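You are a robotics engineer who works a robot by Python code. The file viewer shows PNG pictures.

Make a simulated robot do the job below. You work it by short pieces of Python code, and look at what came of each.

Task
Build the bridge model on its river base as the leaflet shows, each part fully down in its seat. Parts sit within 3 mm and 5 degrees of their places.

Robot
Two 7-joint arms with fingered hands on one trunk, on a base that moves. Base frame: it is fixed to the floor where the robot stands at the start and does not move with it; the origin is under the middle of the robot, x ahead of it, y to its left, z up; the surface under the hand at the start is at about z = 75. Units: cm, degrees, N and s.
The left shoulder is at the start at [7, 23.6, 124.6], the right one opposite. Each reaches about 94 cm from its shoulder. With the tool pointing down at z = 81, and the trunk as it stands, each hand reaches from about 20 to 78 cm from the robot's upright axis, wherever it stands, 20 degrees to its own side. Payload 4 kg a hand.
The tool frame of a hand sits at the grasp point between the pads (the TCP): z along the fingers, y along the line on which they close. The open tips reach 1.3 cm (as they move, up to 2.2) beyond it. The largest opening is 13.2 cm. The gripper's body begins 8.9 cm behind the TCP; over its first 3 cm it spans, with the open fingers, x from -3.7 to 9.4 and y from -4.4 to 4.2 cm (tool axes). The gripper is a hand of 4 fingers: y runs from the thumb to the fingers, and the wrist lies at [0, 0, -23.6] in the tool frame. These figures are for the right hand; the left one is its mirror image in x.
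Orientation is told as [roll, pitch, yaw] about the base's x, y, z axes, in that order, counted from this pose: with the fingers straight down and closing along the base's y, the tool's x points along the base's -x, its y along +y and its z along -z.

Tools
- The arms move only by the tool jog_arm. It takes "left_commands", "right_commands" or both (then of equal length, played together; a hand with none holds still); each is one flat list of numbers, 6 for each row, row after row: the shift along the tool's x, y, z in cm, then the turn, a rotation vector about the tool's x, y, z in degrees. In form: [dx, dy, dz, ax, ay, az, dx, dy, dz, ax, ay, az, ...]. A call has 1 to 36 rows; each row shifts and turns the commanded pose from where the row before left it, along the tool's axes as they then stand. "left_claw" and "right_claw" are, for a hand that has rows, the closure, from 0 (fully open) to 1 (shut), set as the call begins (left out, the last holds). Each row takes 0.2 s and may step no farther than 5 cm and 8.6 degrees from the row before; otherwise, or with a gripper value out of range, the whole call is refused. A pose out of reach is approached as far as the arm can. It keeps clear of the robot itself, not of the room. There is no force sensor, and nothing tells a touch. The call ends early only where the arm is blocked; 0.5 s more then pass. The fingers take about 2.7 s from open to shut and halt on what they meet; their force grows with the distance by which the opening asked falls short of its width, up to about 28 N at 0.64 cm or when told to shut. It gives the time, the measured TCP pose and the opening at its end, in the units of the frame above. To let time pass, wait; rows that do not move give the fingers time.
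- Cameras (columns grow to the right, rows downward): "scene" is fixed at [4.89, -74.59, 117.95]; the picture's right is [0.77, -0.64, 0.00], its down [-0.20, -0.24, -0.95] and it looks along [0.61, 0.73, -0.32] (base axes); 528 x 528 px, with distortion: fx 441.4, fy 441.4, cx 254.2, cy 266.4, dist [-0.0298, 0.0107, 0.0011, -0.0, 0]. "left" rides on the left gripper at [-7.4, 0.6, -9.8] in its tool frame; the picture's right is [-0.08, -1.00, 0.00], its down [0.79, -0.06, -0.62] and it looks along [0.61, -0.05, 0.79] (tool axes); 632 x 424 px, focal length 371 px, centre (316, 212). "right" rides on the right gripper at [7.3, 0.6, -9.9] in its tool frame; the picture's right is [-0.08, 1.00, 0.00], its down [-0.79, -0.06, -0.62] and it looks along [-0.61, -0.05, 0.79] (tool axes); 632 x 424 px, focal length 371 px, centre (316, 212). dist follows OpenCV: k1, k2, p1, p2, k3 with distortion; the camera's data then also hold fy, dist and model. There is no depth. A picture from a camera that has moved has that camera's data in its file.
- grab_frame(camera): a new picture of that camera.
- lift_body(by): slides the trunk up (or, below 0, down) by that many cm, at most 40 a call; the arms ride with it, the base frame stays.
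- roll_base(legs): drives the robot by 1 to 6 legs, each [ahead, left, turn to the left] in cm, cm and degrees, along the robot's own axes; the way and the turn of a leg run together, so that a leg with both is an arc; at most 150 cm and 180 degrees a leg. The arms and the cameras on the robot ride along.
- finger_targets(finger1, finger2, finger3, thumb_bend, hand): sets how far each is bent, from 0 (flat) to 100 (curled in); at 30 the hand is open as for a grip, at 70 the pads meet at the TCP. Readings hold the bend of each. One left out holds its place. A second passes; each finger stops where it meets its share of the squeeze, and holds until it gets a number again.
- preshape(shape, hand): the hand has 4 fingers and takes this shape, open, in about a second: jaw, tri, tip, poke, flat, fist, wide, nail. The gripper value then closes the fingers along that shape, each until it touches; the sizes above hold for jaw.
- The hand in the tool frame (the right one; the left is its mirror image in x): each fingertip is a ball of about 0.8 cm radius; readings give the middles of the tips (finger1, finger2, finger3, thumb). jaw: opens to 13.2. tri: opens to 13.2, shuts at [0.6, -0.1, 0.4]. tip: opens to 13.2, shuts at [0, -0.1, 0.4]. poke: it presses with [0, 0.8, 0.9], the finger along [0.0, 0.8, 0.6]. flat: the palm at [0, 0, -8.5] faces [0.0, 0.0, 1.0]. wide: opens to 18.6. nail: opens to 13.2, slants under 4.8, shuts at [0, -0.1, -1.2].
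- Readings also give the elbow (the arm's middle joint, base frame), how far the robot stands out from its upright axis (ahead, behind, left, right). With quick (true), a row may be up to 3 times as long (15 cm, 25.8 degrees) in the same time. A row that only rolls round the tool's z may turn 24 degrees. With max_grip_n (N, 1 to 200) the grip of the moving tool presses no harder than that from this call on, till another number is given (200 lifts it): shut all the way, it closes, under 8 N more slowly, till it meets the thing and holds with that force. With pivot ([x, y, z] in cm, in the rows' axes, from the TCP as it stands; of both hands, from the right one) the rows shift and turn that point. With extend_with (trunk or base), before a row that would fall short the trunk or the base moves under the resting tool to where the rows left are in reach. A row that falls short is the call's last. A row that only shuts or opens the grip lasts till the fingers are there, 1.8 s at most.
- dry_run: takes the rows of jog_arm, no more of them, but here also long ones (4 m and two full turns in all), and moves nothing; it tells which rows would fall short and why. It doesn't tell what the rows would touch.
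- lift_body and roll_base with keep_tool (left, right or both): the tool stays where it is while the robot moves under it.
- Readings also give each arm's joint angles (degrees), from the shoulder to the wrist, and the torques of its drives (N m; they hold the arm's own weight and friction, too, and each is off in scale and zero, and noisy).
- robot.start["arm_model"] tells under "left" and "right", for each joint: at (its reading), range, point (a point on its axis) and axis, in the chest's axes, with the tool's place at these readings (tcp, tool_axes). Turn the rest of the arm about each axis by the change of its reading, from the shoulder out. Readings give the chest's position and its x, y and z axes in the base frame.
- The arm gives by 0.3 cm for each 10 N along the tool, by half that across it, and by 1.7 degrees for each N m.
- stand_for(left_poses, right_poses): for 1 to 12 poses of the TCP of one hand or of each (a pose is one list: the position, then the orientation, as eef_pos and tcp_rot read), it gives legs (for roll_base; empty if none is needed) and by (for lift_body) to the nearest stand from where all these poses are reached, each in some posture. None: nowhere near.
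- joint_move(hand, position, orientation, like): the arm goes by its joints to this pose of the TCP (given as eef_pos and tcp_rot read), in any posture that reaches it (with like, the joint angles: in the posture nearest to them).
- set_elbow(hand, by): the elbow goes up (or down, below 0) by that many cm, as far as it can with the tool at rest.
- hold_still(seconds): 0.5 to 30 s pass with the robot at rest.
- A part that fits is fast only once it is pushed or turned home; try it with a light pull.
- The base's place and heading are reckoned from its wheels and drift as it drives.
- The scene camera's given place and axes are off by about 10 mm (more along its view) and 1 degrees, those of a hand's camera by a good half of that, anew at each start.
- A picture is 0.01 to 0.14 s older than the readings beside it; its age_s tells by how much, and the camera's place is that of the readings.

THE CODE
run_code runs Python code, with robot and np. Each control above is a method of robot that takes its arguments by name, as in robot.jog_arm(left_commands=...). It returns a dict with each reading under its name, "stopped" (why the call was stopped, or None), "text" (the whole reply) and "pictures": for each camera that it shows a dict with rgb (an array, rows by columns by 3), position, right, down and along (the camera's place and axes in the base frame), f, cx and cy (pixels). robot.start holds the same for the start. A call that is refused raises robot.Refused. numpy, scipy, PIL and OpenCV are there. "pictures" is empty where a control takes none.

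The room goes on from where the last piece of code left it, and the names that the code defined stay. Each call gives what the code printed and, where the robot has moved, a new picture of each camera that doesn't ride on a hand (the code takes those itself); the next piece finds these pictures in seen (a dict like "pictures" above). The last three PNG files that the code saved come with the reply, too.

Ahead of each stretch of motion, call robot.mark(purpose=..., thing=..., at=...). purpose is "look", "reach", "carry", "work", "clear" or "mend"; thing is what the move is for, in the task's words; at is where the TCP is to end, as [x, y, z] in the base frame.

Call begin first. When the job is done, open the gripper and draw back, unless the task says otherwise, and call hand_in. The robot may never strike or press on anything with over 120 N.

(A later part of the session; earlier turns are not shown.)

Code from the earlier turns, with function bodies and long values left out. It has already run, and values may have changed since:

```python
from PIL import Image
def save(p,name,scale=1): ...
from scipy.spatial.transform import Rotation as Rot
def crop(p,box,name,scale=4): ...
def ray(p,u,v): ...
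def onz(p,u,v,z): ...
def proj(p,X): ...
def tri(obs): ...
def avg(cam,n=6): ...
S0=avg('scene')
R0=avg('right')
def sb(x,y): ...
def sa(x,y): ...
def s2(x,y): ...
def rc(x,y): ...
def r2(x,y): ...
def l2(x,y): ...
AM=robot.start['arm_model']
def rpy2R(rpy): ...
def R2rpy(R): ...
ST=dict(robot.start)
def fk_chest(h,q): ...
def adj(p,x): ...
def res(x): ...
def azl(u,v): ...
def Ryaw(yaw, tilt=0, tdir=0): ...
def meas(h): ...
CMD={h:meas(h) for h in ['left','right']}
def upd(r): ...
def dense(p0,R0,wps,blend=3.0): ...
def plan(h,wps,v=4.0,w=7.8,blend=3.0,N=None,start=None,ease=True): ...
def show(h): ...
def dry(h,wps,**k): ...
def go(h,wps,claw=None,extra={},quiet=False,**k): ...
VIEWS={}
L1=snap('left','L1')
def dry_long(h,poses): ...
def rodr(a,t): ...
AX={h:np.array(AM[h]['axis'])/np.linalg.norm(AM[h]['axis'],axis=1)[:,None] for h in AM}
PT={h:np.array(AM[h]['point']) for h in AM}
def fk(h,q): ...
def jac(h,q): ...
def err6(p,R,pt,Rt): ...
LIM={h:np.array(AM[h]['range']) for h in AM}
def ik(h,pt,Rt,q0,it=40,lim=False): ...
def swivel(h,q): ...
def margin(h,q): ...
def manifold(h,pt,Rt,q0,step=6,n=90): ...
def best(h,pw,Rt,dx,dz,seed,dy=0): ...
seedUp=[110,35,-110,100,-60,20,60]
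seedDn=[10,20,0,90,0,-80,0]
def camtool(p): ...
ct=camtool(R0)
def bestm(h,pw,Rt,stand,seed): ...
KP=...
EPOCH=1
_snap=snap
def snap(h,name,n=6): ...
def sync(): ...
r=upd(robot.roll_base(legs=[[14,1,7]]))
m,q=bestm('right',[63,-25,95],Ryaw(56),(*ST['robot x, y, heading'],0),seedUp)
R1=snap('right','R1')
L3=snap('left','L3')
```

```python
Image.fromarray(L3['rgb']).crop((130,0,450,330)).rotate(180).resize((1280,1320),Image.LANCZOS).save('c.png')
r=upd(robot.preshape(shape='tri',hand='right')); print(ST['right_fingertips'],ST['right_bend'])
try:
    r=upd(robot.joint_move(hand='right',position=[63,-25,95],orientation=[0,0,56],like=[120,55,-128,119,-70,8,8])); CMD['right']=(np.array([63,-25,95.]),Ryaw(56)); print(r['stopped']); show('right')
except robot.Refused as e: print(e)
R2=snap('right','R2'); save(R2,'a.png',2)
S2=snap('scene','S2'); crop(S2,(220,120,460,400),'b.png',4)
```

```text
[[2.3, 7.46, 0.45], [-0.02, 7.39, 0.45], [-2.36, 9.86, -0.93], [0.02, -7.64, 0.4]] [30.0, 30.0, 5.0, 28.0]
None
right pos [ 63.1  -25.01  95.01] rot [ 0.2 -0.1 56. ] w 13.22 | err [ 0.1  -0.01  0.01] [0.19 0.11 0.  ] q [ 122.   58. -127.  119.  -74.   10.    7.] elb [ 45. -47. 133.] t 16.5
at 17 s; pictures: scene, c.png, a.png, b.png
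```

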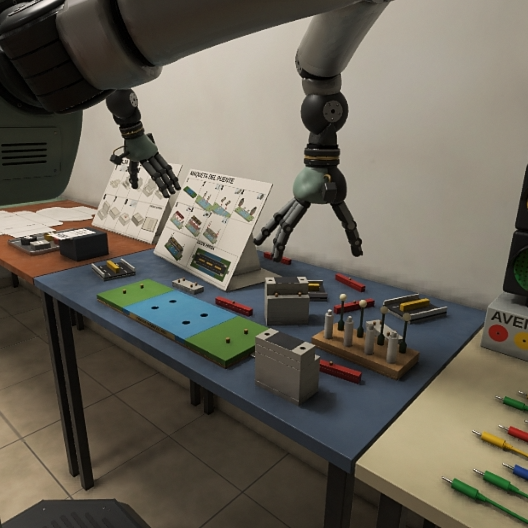

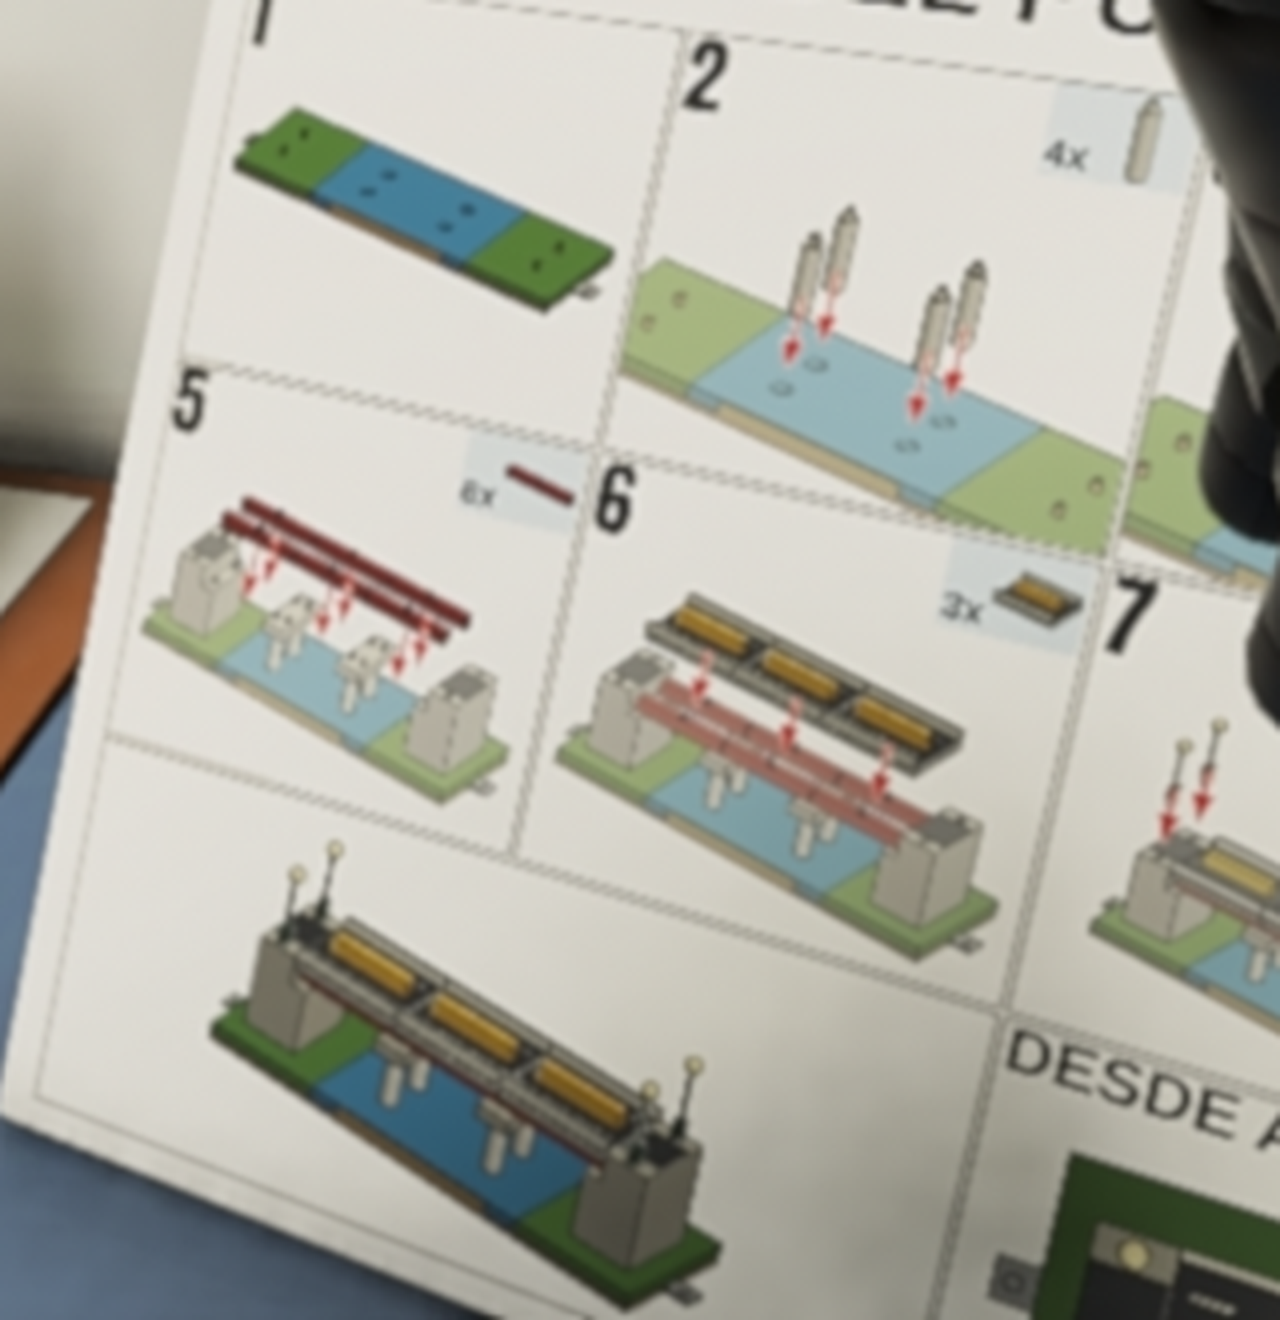

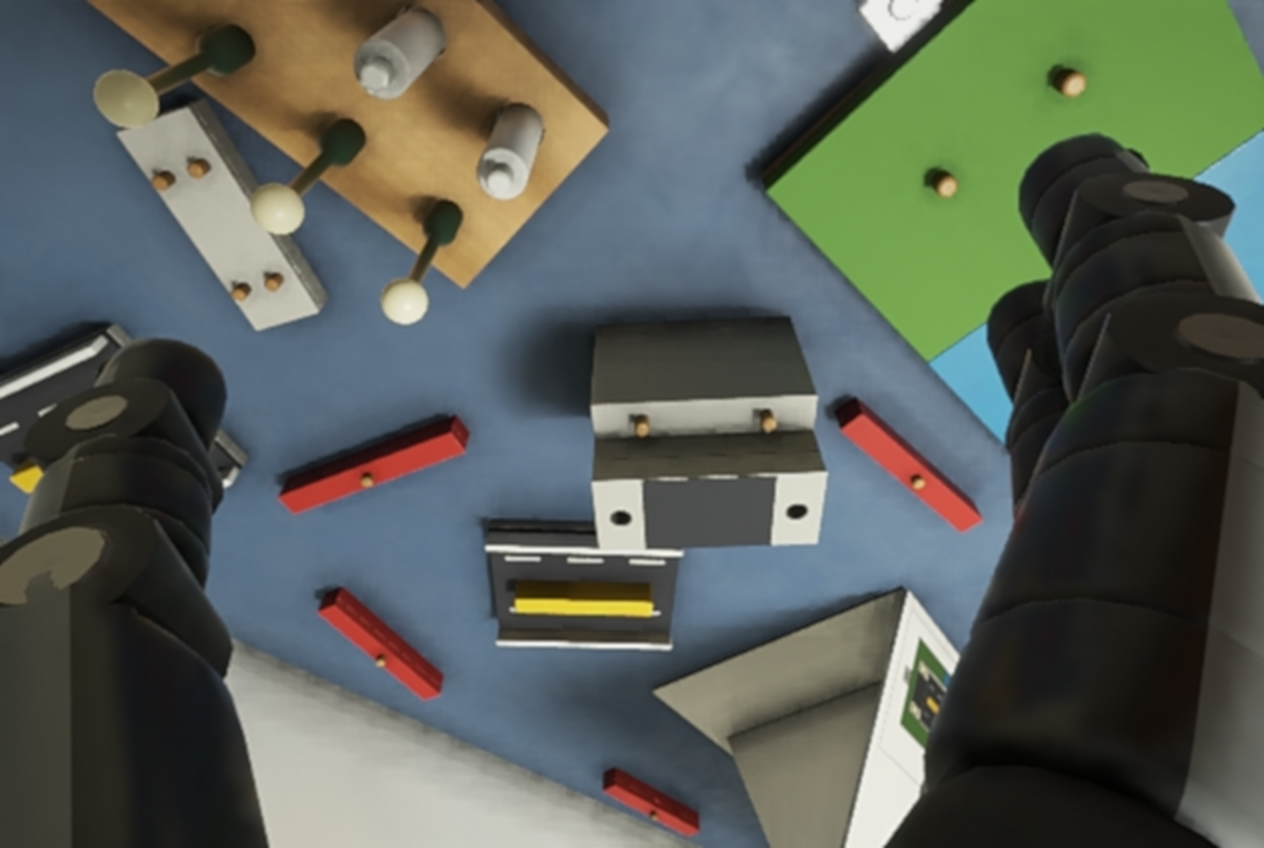

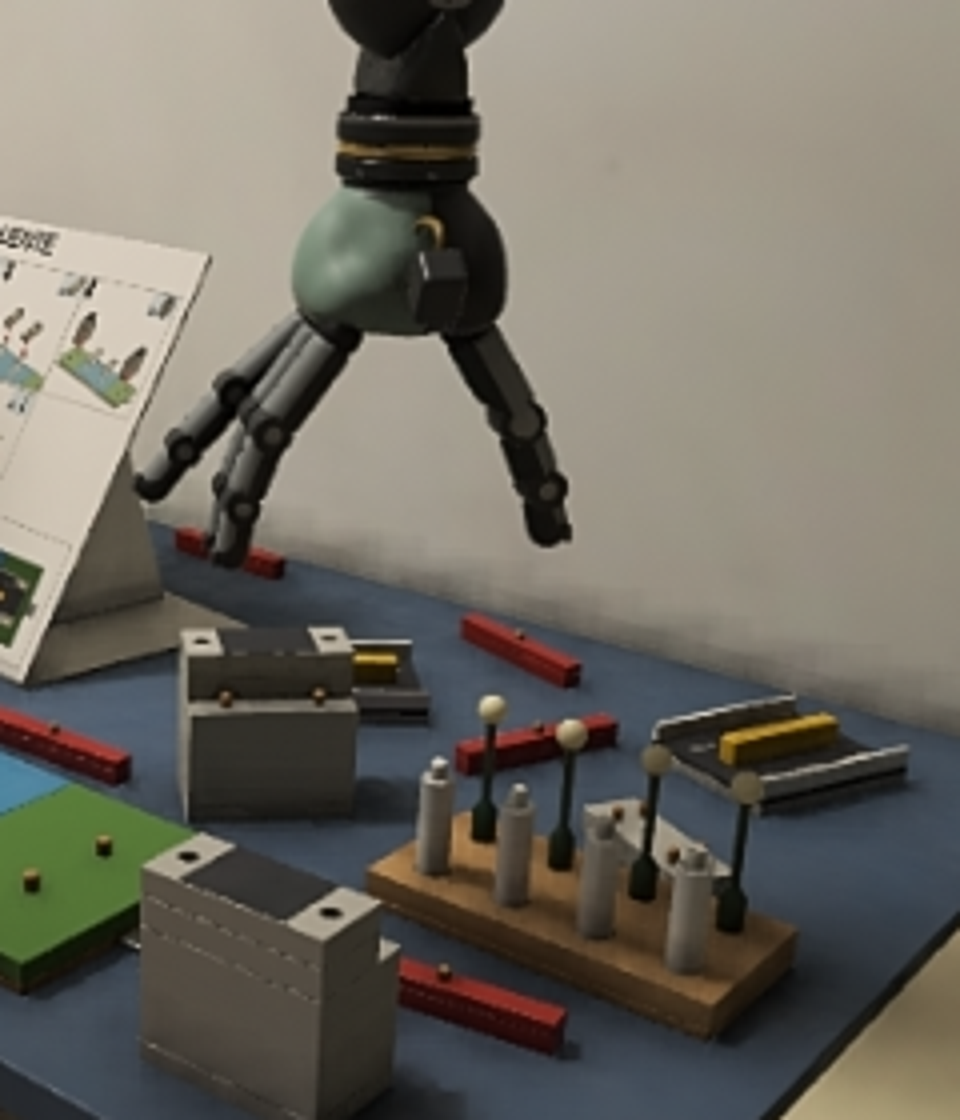

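```python
src=r'''
import numpy as np, cv2
from scipy.spatial.transform import Rotation as Rot
from scipy.ndimage import map_coordinates
from PIL import Image
def rv(d):
    t=np.radians(np.linalg.norm(d))
    if t<1e-12: return np.eye(3)
    a=np.array(d)/np.linalg.norm(d); K=np.array([[0,-a[2],a[1]],[a[2],0,-a[0]],[-a[1],a[0],0]]); return np.eye(3)+np.sin(t)*K+(1-np.cos(t))*K@K
def rz(a):
    c,s=np.cos(np.radians(a)),np.sin(np.radians(a)); return np.array([[c,-s,0],[s,c,0],[0,0,1.]])
V={};PRI={};OBJ={};VIEWS={};COR={};PTS=[]
NOM={}
def setp(k,val,sig,mean=None):
    V[k]=np.array(val,float); PRI[k]=(np.array(val if mean is None else mean,float),np.ones(len(V[k]))*sig)
def epochT(e):
    k='ep%d'%e
    if k in V: return rz(V[k][2]),np.array([V[k][0],V[k][1],0])+np.array([50,0,0])-rz(V[k][2])@np.array([50,0,0])
    return np.eye(3),np.zeros(3)
def toolpose(vn):
    p=VIEWS[vn]; t,R=p['tcp']; d=V['v_'+vn]; Re,te=epochT(p['epoch'])
    return Re@(t+d[:3])+te, Re@rv(d[3:])@R
def camtool(h):
    c,Rc=NOM[h]; e=V['he_'+h]; return c+e[:3], rv(e[3:6])@Rc
def cam(vn):
    p=VIEWS[vn]
    if p['cam']=='scene':
        c,Rc=NOM['scene']; e=V['he_scene']; return c+e[:3],rv(e[3:6])@Rc,p
    t,R=toolpose(vn); c,Rc=camtool(p['cam']); return t+R@c,R@Rc,p
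def camkeys(vn):
    p=VIEWS[vn]
    if p['cam']=='scene': return ['he_scene']
    return ['he_'+p['cam'],'v_'+vn]+(['ep%d'%p['epoch']] if 'ep%d'%p['epoch'] in V else [])
def prj(C,X):
    c,R,p=C; Y=(np.asarray(X,float)-c)@R; z=np.maximum(Y[...,2],0.5); x=Y[...,0]/z;y=Y[...,1]/z
    if 'dist' in p:
        k1,k2,p1,p2,k3=p['dist']; r2=x*x+y*y; k=1+k1*r2+k2*r2*r2
        x,y=x*k+2*p1*x*y+p2*(r2+2*x*x), y*k+p1*(r2+2*y*y)+2*p2*x*y
    f=p['f']*(1+V['he_'+p['cam']][6]/100)
    return np.stack([p['cx']-.5+f*x,p['cy']-.5+f*y],-1)
def cray(vn,u,v):
    c,R,p=cam(vn); f=p['f']*(1+V['he_'+p['cam']][6]/100); x=(u-p['cx']+.5)/f;y=(v-p['cy']+.5)/f
    if 'dist' in p: x,y=cv2.undistortPoints(np.array([[[x,y]]],float),np.eye(3),np.array(p['dist'],float))[0,0]
    d=R@np.array([x,y,1]); return c,d/np.linalg.norm(d)
def conz(vn,u,v,z):
    o,d=cray(vn,u,v); return o+d*(z-o[2])/d[2]
def addview(p,sp=0.05,sr=0.1):
    VIEWS[p['name']]=p
    if p['cam']!='scene': setp('v_'+p['name'],np.zeros(6),np.array([sp]*3+[sr]*3))
# ---- shapes
SH={}
def S(kind): return dict(zip(SH[kind],V['s_'+kind]))
def shape(kind,sig=0.3,**k):
    SH[kind]=list(k); setp('s_'+kind,list(k.values()),sig)
def prims(kind):
    s=S(kind); P=[]
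    B=lambda x0,x1,y0,y1,z0,z1,skip='':P.append(('box',np.array([x0,y0,z0]),np.array([x1,y1,z1]),skip))
    Cy=lambda x,y,r,z0,z1,w='tsb':P.append(('cyl',x,y,r,z0,z1,w))
    Ci=lambda x,y,r,z:P.append(('circ',x,y,r,z))
    Ln=lambda a,b:P.append(('line',np.array(a,float),np.array(b,float)))
    pm=(-1,1)
    if kind=='base':
        B(-s['L'],s['L'],-s['W'],s['W'],0,s['H'],'bv')
        for i in pm:
            Ln([i*s['riv'],-s['W'],s['H']],[i*s['riv'],s['W'],s['H']])
            for j in pm:
                Ci(i*s['hx'],j*s['hy'],s['hr'],s['H']); Cy(i*s['px'],j*s['py'],s['pr'],s['H'],s['H']+s['ph'],'s')
    elif kind=='abut':
        B(-s['D'],s['xs'],-s['W'],s['W'],0,s['H'],'bv');B(s['xs'],s['D'],-s['W'],s['W'],0,s['Hl'],'bvm')
        for j in pm:
            Ln([-s['D'],j*s['W'],0],[-s['D'],j*s['W'],s['H']]);Ln([s['D'],j*s['W'],0],[s['D'],j*s['W'],s['Hl']]);Ln([s['xs'],j*s['W'],s['Hl']],[s['xs'],j*s['W'],s['H']])
            Ln([-s['D'],j*s['W'],0],[s['D'],j*s['W'],0]);Ln([j*s['D'],-s['W'],0],[j*s['D'],s['W'],0])
            Ci(s['hx'],j*s['hy'],s['hr'],s['H']);Ln([-s['D'],j*s['rd'],s['H']],[s['xs'],j*s['rd'],s['H']])
            Cy(s['px'],j*s['py'],s['pr'],s['Hl'],s['Hl']+s['ph'],'s')
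    elif kind=='cap':
        B(-s['a'],s['a'],-s['b'],s['b'],0,s['h'])
        for i in pm:
            for j in pm: Cy(i*s['px'],j*s['py'],s['pr'],s['h'],s['h']+s['ph'],'s')
    elif kind=='girder':
        B(-s['a'],s['a'],-s['b'],s['b'],0,s['h']);Cy(0,0,s['pr'],s['h'],s['h']+s['ph'],'s')
    elif kind=='deck':
        B(-s['a'],s['a'],-s['b'],s['b'],0,s['h'],'')
        for j in pm:
            y0,y1=sorted([j*s['b'],j*(s['b']-s['rw'])]);B(-s['a'],s['a'],y0,y1,s['h'],s['rh'],'bv')
        B(-s['ma'],s['ma'],-s['mb'],s['mb'],s['h'],s['mh'])
    elif kind=='col':
        Cy(0,0,s['r'],0,s['h']);Cy(0,0,s['sr'],s['h'],s['h']+s['sh'],'s')
    elif kind=='lamp':
        Cy(0,0,s['fr'],0,s['fh'],'sb');Cy(0,0,s['sr'],s['fh'],s['gz']-s['gr'],'s');P.append(('sph',np.array([0,0,s['gz']]),s['gr']))
    elif kind=='rack':
        B(-s['a'],s['a'],-s['b'],s['b'],0,s['h'],'b')
    return P
def addobj(n,kind,pose,views,fix='table',hand=None):
    # pose: x,y,z(above table),yaw,rx,ry ; in hand: tool-frame with flipped axes
    sig=np.array([5,5,1e-3,20,1e-2,1e-2]) if fix=='table' else np.array([5,5,2,20,5,5]) if fix=='free' else np.array(fix,float)
    setp('o_'+n,pose,sig); OBJ[n]=dict(kind=kind,views=list(views),hand=hand)
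FLIP=np.diag([-1.,1,-1])
def opose(n,vn=None):
    o=V['o_'+n]; R=rv([o[4],o[5],0])@rz(o[3])
    if OBJ[n]['hand']:
        t,Rt=toolpose(vn if VIEWS[vn]['cam']==OBJ[n]['hand'] else VIEWS[vn]['pair']); Rt=Rt@FLIP
        return t+Rt@o[:3],Rt@R
    return np.array([o[0],o[1],o[2]+V['zt'][0]]),R
def okeys(n,vn):
    k=['o_'+n,'s_'+OBJ[n]['kind'],'zt']
    if OBJ[n]['hand'] and VIEWS[vn]['cam']!=OBJ[n]['hand']: k+=camkeys(VIEWS[vn]['pair'])[1:]
    return k
def curves(kind,c):
    out=[]
    for p in prims(kind):
        if p[0]=='box':
            lo,hi,sk=p[1:]
            for z,tag in((lo[2],'b'),(hi[2],'t')):
                if tag in sk: continue
                for y in(lo[1],hi[1]): out.append(('l',np.array([lo[0],y,z]),np.array([hi[0],y,z])))
                for x in((hi[0],) if 'm' in sk else (lo[0],hi[0])): out.append(('l',np.array([x,lo[1],z]),np.array([x,hi[1],z])))
            if 'v' not in sk:
                for x in(lo[0],hi[0]):
                    for y in(lo[1],hi[1]): out.append(('l',np.array([x,y,lo[2]]),np.array([x,y,hi[2]])))
        elif p[0]=='line': out.append(('l',p[1],p[2]))
        elif p[0]=='circ': out.append(('c',np.array([p[1],p[2],p[4]]),np.array([p[3],0,0]),np.array([0,p[3],0])))
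        elif p[0]=='cyl':
            x,y,r,z0,z1,w=p[1:]
            if 't' in w: out.append(('c',np.array([x,y,z1]),np.array([r,0,0]),np.array([0,r,0])))
            if 'b' in w: out.append(('c',np.array([x,y,z0]),np.array([r,0,0]),np.array([0,r,0])))
            if 's' in w:
                d=np.array([c[0]-x,c[1]-y]);D=max(np.linalg.norm(d),r*1.01);a=np.arctan2(d[1],d[0]);b=np.arccos(r/D)
                for g in(a-b,a+b): out.append(('l',np.array([x+r*np.cos(g),y+r*np.sin(g),z0]),np.array([x+r*np.cos(g),y+r*np.sin(g),z1])))
        elif p[0]=='sph':
            d=c-p[1];D=np.linalg.norm(d);d=d/D;r=p[2];e1=np.cross(d,[0.3,0.1,1]);e1/=np.linalg.norm(e1);e2=np.cross(d,e1);rr=r*np.sqrt(1-r*r/D/D)
            out.append(('c',p[1]+d*r*r/D,e1*rr,e2*rr))
    return out
def evalc(cs,ci,t):
    A=np.array([c[1] for c in cs])[ci];B=np.array([c[2] for c in cs])[ci];Cc=np.array([c[3] if c[0]=='c' else c[2] for c in cs])[ci];isl=np.array([c[0]=='l' for c in cs])[ci][:,None]
    t=t[:,None]; return np.where(isl,A+(B-A)*t,A+B*np.cos(2*np.pi*t)+Cc*np.sin(2*np.pi*t))
def occl(kind,c,X,m=-0.02):
    d=c-X; L=np.linalg.norm(d,axis=1); d=d/L[:,None]; d=np.where(np.abs(d)<1e-9,1e-9,d); hit=np.zeros(len(X),bool)
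    for p in prims(kind):
        if p[0]=='box':
            t0=(p[1]-m-X)/d;t1=(p[2]+m-X)/d;a=np.minimum(t0,t1).max(1);b=np.maximum(t0,t1).min(1);hit|=(b>np.maximum(a,0.03 if m<0 else 0.4))&(a<L)
        elif p[0]=='cyl':
            x,y,r,z0,z1=p[1:6];o=X[:,:2]-[x,y];A=(d[:,:2]**2).sum(1);Bq=(o*d[:,:2]).sum(1);Cq=(o*o).sum(1)-(r+m)**2;D=Bq*Bq-A*Cq;sq=np.sqrt(np.maximum(D,0))
            ta=(z0-m-X[:,2])/d[:,2];tb=(z1+m-X[:,2])/d[:,2];a=np.maximum((-Bq-sq)/A,np.minimum(ta,tb));b=np.minimum((-Bq+sq)/A,np.maximum(ta,tb));hit|=(D>0)&(b>np.maximum(a,0.03 if m<0 else 0.4))&(a<L)
        elif p[0]=='sph':
            o=X-p[1];Bq=(o*d).sum(1);D=Bq*Bq-(o*o).sum(1)+(p[2]+m)**2;hit|=(D>0)&(-Bq+np.sqrt(np.maximum(D,0))>(0.03 if m<0 else 0.4))
    return hit
def fingerchain(tip,thumb):
    sg=-1 if thumb else 1; y=sg*tip[1]
    base=np.array([tip[0]*.9,sg*2.6,-9.0]); f=np.clip((7.4-y)/6.6,-.4,1.1)
    k1=np.array([tip[0],sg*(5.5-2.6*f),-4.4+(tip[2]-.5)*.4]); k2=np.array([tip[0],tip[1]+sg*(-.3+1.1*f),tip[2]-1.7])
    return [base,k1,k2,np.array(tip,float)]
def handocc(vn,X,rad=1.15):
    p=VIEWS[vn]; c=cam(vn)[0]; hit=np.zeros(len(X),bool)
    for w in ([vn] if p['cam']!='scene' else [])+([p['pair']] if p.get('pair') else []):
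        t,R=toolpose(w); d=X-c; L=np.linalg.norm(d,axis=1); d=d/L[:,None]
        for i,tip in enumerate(VIEWS[w]['tips']):
            ch=fingerchain(tip,i==3)
            for j in range(3):
                for s in np.linspace(0,1,6):
                    q=t+R@(ch[j]+(ch[j+1]-ch[j])*s)-c; a=d@q; r=rad+(0.25 if j<2 else -0.15*s)
                    hit|=(q@q-a*a<r*r)&(a<L+.3)&(a>0)
    return hit
def model_uv(vn,n,ci,t):
    C=cam(vn); to,Ro=opose(n,vn); cs=curves(OBJ[n]['kind'],Ro.T@(C[0]-to)); return prj(C,evalc(cs,ci,t)@Ro.T+to)
def samples(vn,n,step=2.5):
    C=cam(vn);p=C[2]; to,Ro=opose(n,vn); co=Ro.T@(C[0]-to); kind=OBJ[n]['kind']; cs=curves(kind,co); ci=[];tt=[]
    for i,c in enumerate(cs):
        uv=prj(C,evalc(cs,np.full(9,i),np.linspace(0,1,9))@Ro.T+to); l=np.linalg.norm(np.diff(uv,axis=0),axis=1).sum()
        if c[0]=='l':
            if l<3.5: continue
            e=min(2.0/l,.4); k=int(np.clip(l/step,1,60)); t=e+(1-2*e)*(np.arange(k)+.5)/k
        else: k=int(np.clip(l/step*1.5,10,60)); t=np.arange(k)/k
        ci+=[i]*len(t);tt+=list(t)
    if not ci: return np.zeros(0,int),np.zeros(0),np.zeros((0,2)),np.zeros((0,2))
    ci=np.array(ci);tt=np.array(tt); Xo=evalc(cs,ci,tt); X=Xo@Ro.T+to; uv=prj(C,X); H,W=p['rgb'].shape[:2]
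    ok=(uv[:,0]>3)&(uv[:,0]<W-4)&(uv[:,1]>3)&(uv[:,1]<H-4)&((X-C[0])@C[1][:,2]>2)&~occl(kind,co,Xo)&~handocc(vn,X)
    for m in OBJ:
        if m!=n and vn in OBJ[m]['views']:
            t2,R2=opose(m,vn); ok&=~occl(OBJ[m]['kind'],R2.T@(C[0]-t2),(X-t2)@R2,0.1)
    if p['cam']!='scene': ok&=uv[:,1]<385
    for (u0,v0,u1,v1) in p.get('mask',[]): ok&=~((uv[:,0]>u0)&(uv[:,0]<u1)&(uv[:,1]>v0)&(uv[:,1]<v1))
    tg=prj(C,evalc(cs,ci,tt+1e-3)@Ro.T+to)-uv; tg/=np.linalg.norm(tg,axis=1)[:,None]+1e-12
    return ci[ok],tt[ok],uv[ok],np.stack([-tg[ok,1],tg[ok,0]],1)
def fimg(p):
    if 'fl' not in p: p['fl']=cv2.GaussianBlur((p['rgb'].astype(np.float32)/255)**GAM*255,(0,0),0.5)
    return p['fl']
GAM=1.0
def match(vn,n,r=3,thr=5):
    ci,tt,uv,nr=samples(vn,n)
    if len(ci)==0: COR.pop((vn,n),None); return
    im=fimg(VIEWS[vn]); s=np.arange(-r-1,r+1.01,.25); tg=np.stack([nr[:,1],-nr[:,0]],1); prof=0
    for o in(-.8,0,.8):
        q=uv[:,None]+nr[:,None]*s[None,:,None]+tg[:,None]*o
        prof=prof+np.stack([map_coordinates(im[...,k],[q[...,1],q[...,0]],order=1,mode='nearest') for k in range(3)],-1)/3
    g=np.linalg.norm(prof[:,4:]-prof[:,:-4],axis=-1)/np.sqrt(3); sg=s[2:-2]
    pk=np.zeros_like(g,bool); pk[:,1:-1]=(g[:,1:-1]>=g[:,:-2])&(g[:,1:-1]>g[:,2:]); pk&=(g>thr)&(np.abs(sg)<=r)[None]
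    sc=np.where(pk,np.sqrt(g)*np.exp(-.5*(sg/(r*.7))**2)[None],0); j=sc.argmax(1); ok=sc.max(1)>0
    off=np.zeros(len(j))
    for i in np.where(ok)[0]:
        a,b=max(j[i]-3,0),min(j[i]+4,len(sg)); pp=np.polyfit(sg[a:b]-sg[j[i]],g[i,a:b],2)
        off[i]=sg[j[i]]+(np.clip(-pp[1]/2/pp[0],-.5,.5) if pp[0]<0 else 0)
    w=np.clip(g[np.arange(len(j)),j]/20,.3,1)
    cnt=np.bincount(ci[ok],minlength=ci.max()+1)[ci]; w=w*np.minimum(1,np.sqrt(8/np.maximum(cnt,1)))
    if ok.sum(): COR[(vn,n)]=(ci[ok],tt[ok],(uv+nr*off[:,None])[ok],nr[ok],w[ok])
    else: COR.pop((vn,n),None)
def blocks(pairs,pts=True):
    Bk=[]
    for (vn,n) in pairs:
        if (vn,n) not in COR: continue
        ci,tt,q,nr,w=COR[(vn,n)]
        Bk.append((lambda vn=vn,n=n,ci=ci,tt=tt,q=q,nr=nr:((model_uv(vn,n,ci,tt)-q)*nr).sum(1),camkeys(vn)+okeys(n,vn),w/(0.5 if VIEWS[vn]['cam']!='scene' else 0.7),0.5,(vn,n)))
    if pts:
        for vn,n,fn,uv in PTS:
            def f(vn=vn,n=n,fn=fn,uv=uv):
                to,Ro=opose(n,vn); return prj(cam(vn),Ro@np.array(fn(S(OBJ[n]['kind'])),float)+to)-uv
            Bk.append((f,camkeys(vn)+okeys(n,vn),np.ones(2)/0.8,1.5,(vn,n,'pt')))
    return Bk
EXTRA=[]
COV={}
def solve(Bk,free,it=4):
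    Bk=Bk+[b for b in EXTRA if any(k in free for k in b[1])]
    free=list(dict.fromkeys(free)); off={};N=0
    for k in free: off[k]=N;N+=len(V[k])
    for _ in range(it):
        H=np.zeros((N,N));g=np.zeros(N)
        for k in free:
            i=np.arange(off[k],off[k]+len(V[k]));H[i,i]+=1/PRI[k][1]**2;g[i]+=(V[k]-PRI[k][0])/PRI[k][1]**2
        for f,keys,w,c,tag in Bk:
            ks=[k for k in dict.fromkeys(keys) if k in off]
            if not ks: continue
            r=f();J=[];idx=[]
            for k in ks:
                for j in range(len(V[k])):
                    if PRI[k][1][j]<=1e-2: continue
                    V[k][j]+=1e-3;J.append((f()-r)/1e-3);V[k][j]-=1e-3;idx.append(off[k]+j)
            if not idx: continue
            J=np.array(J).T;W=w*w/(1+(r/c)**2);H[np.ix_(idx,idx)]+=J.T@(J*W[:,None]);g[idx]+=J.T@(W*r)
        Hi=np.linalg.inv(H);d=-Hi@g
        for k in free: V[k]+=d[off[k]:off[k]+len(V[k])];COV[k]=np.sqrt(np.diag(Hi)[off[k]:off[k]+len(V[k])])
def pairs(views=None,objs=None): return [(vn,n) for n in OBJ for vn in OBJ[n]['views'] if (views is None or vn in views) and (objs is None or n in objs)]
def fit(prs,free,rs=(3,2,1.5),it=2,pts=False):
    for r in rs:
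        for pr in prs: match(*pr,r)
        Bk=blocks(prs,pts)
        if r>2: Bk=[(f,k,w,c*r/1.5,t) for f,k,w,c,t in Bk]
        solve(Bk,free,it)
def report(prs):
    d={}
    for f,k,w,c,tag in blocks(prs,False):
        r=f(); d.setdefault(tag[0],[]).append('%s %d/%.2f'%(tag[1],len(r),np.median(np.abs(r))))
    for k in d: print(k,'; '.join(d[k]))
def overlay(vn,name,box=None,scale=2,objs=None,marks=(),cor=False):
    p=VIEWS[vn];H,W=p['rgb'].shape[:2];box=box or (0,0,W,H)
    box=tuple(int(b) for b in box)
    im=np.array(Image.fromarray(p['rgb']).crop(box).resize((int((box[2]-box[0])*scale),int((box[3]-box[1])*scale)),Image.BICUBIC))
    T=lambda q:tuple(int(round(((q[i]-box[i]+.5)*scale-.5)*16)) for i in(0,1))
    for n in (objs if objs is not None else [n for n in OBJ if vn in OBJ[n]['views']]):
        for q in samples(vn,n,step=max(1.2,5/scale))[2]: cv2.circle(im,T(q),16,(255,0,255),-1,cv2.LINE_AA,4)
        if cor and (vn,n) in COR:
            for q in COR[(vn,n)][2]: cv2.circle(im,T(q),16,(0,255,255),-1,cv2.LINE_AA,4)
    for X in marks:
        for q in np.atleast_2d(prj(cam(vn),X)): cv2.circle(im,T(q),20,(0,255,0),-1,cv2.LINE_AA,4)
    Image.fromarray(im).save(name)
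'''
open('vis.py','w').write(src)
import importlib,sys; sys.path.insert(0,'.')
import vis; from vis import V,PRI,OBJ,COR,PTS,setp,addobj,addview,shape,S,fit,report,overlay,pairs,solve,blocks,cam,prj,conz,opose,toolpose,rz,rv
# nominal mounts, averaged from the given camera data
for h in ['left','right']:
    cs=[];Rs=[]
    for p in VIEWS.values():
        if p['cam']==h:
            t,R=p['tcp']; cs.append(R.T@(p['position']-t)); Rs.append(R.T@np.array([p['right'],p['down'],p['along']]).T)
    print(h,np.array(cs)); vis.NOM[h]=(np.mean(cs,0),Rot.from_matrix(np.array(Rs)).mean().as_matrix())
    print(np.degrees((Rot.from_matrix(np.array(Rs))*Rot.from_matrix(vis.NOM[h][1]).inv()).as_rotvec()))
    setp('he_'+h,np.zeros(7),np.array([.5]*3+[.6]*3+[1e-3]))
vis.NOM['scene']=(S0['position'],Rot.from_matrix(np.array([S0['right'],S0['down'],S0['along']]).T).as_matrix())
setp('he_scene',np.zeros(7),np.array([1.]*6+[1e-3])); setp('ep0',[0,0,0],np.array([.5,.5,.7])); setp('zt',[75],1)
for p in VIEWS.values(): addview(p)
crop(R2,(20,0,340,180),'a.png',5);crop(R2,(220,140,520,350),'b.png',5);crop(L1,(220,10,450,290),'c.png',5)
```

```text
left [[-7.32  0.53 -9.93]
 [-7.35  0.64 -9.79]
 [-7.42  0.58 -9.76]
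 [-7.4   0.63 -9.69]]
[[ 0.09 -0.02 -0.07]
 [-0.13 -0.08 -0.04]
 [ 0.03  0.07  0.12]
 [ 0.01  0.02 -0.02]]
right [[ 7.19  0.56 -9.83]
 [ 7.28  0.58 -9.91]
 [ 7.29  0.58 -9.86]]
[[-0.01  0.11 -0.13]
 [-0.05 -0.15 -0.04]
 [ 0.06  0.04  0.17]]
at 17 s; pictures: a.png, b.png, c.png
```

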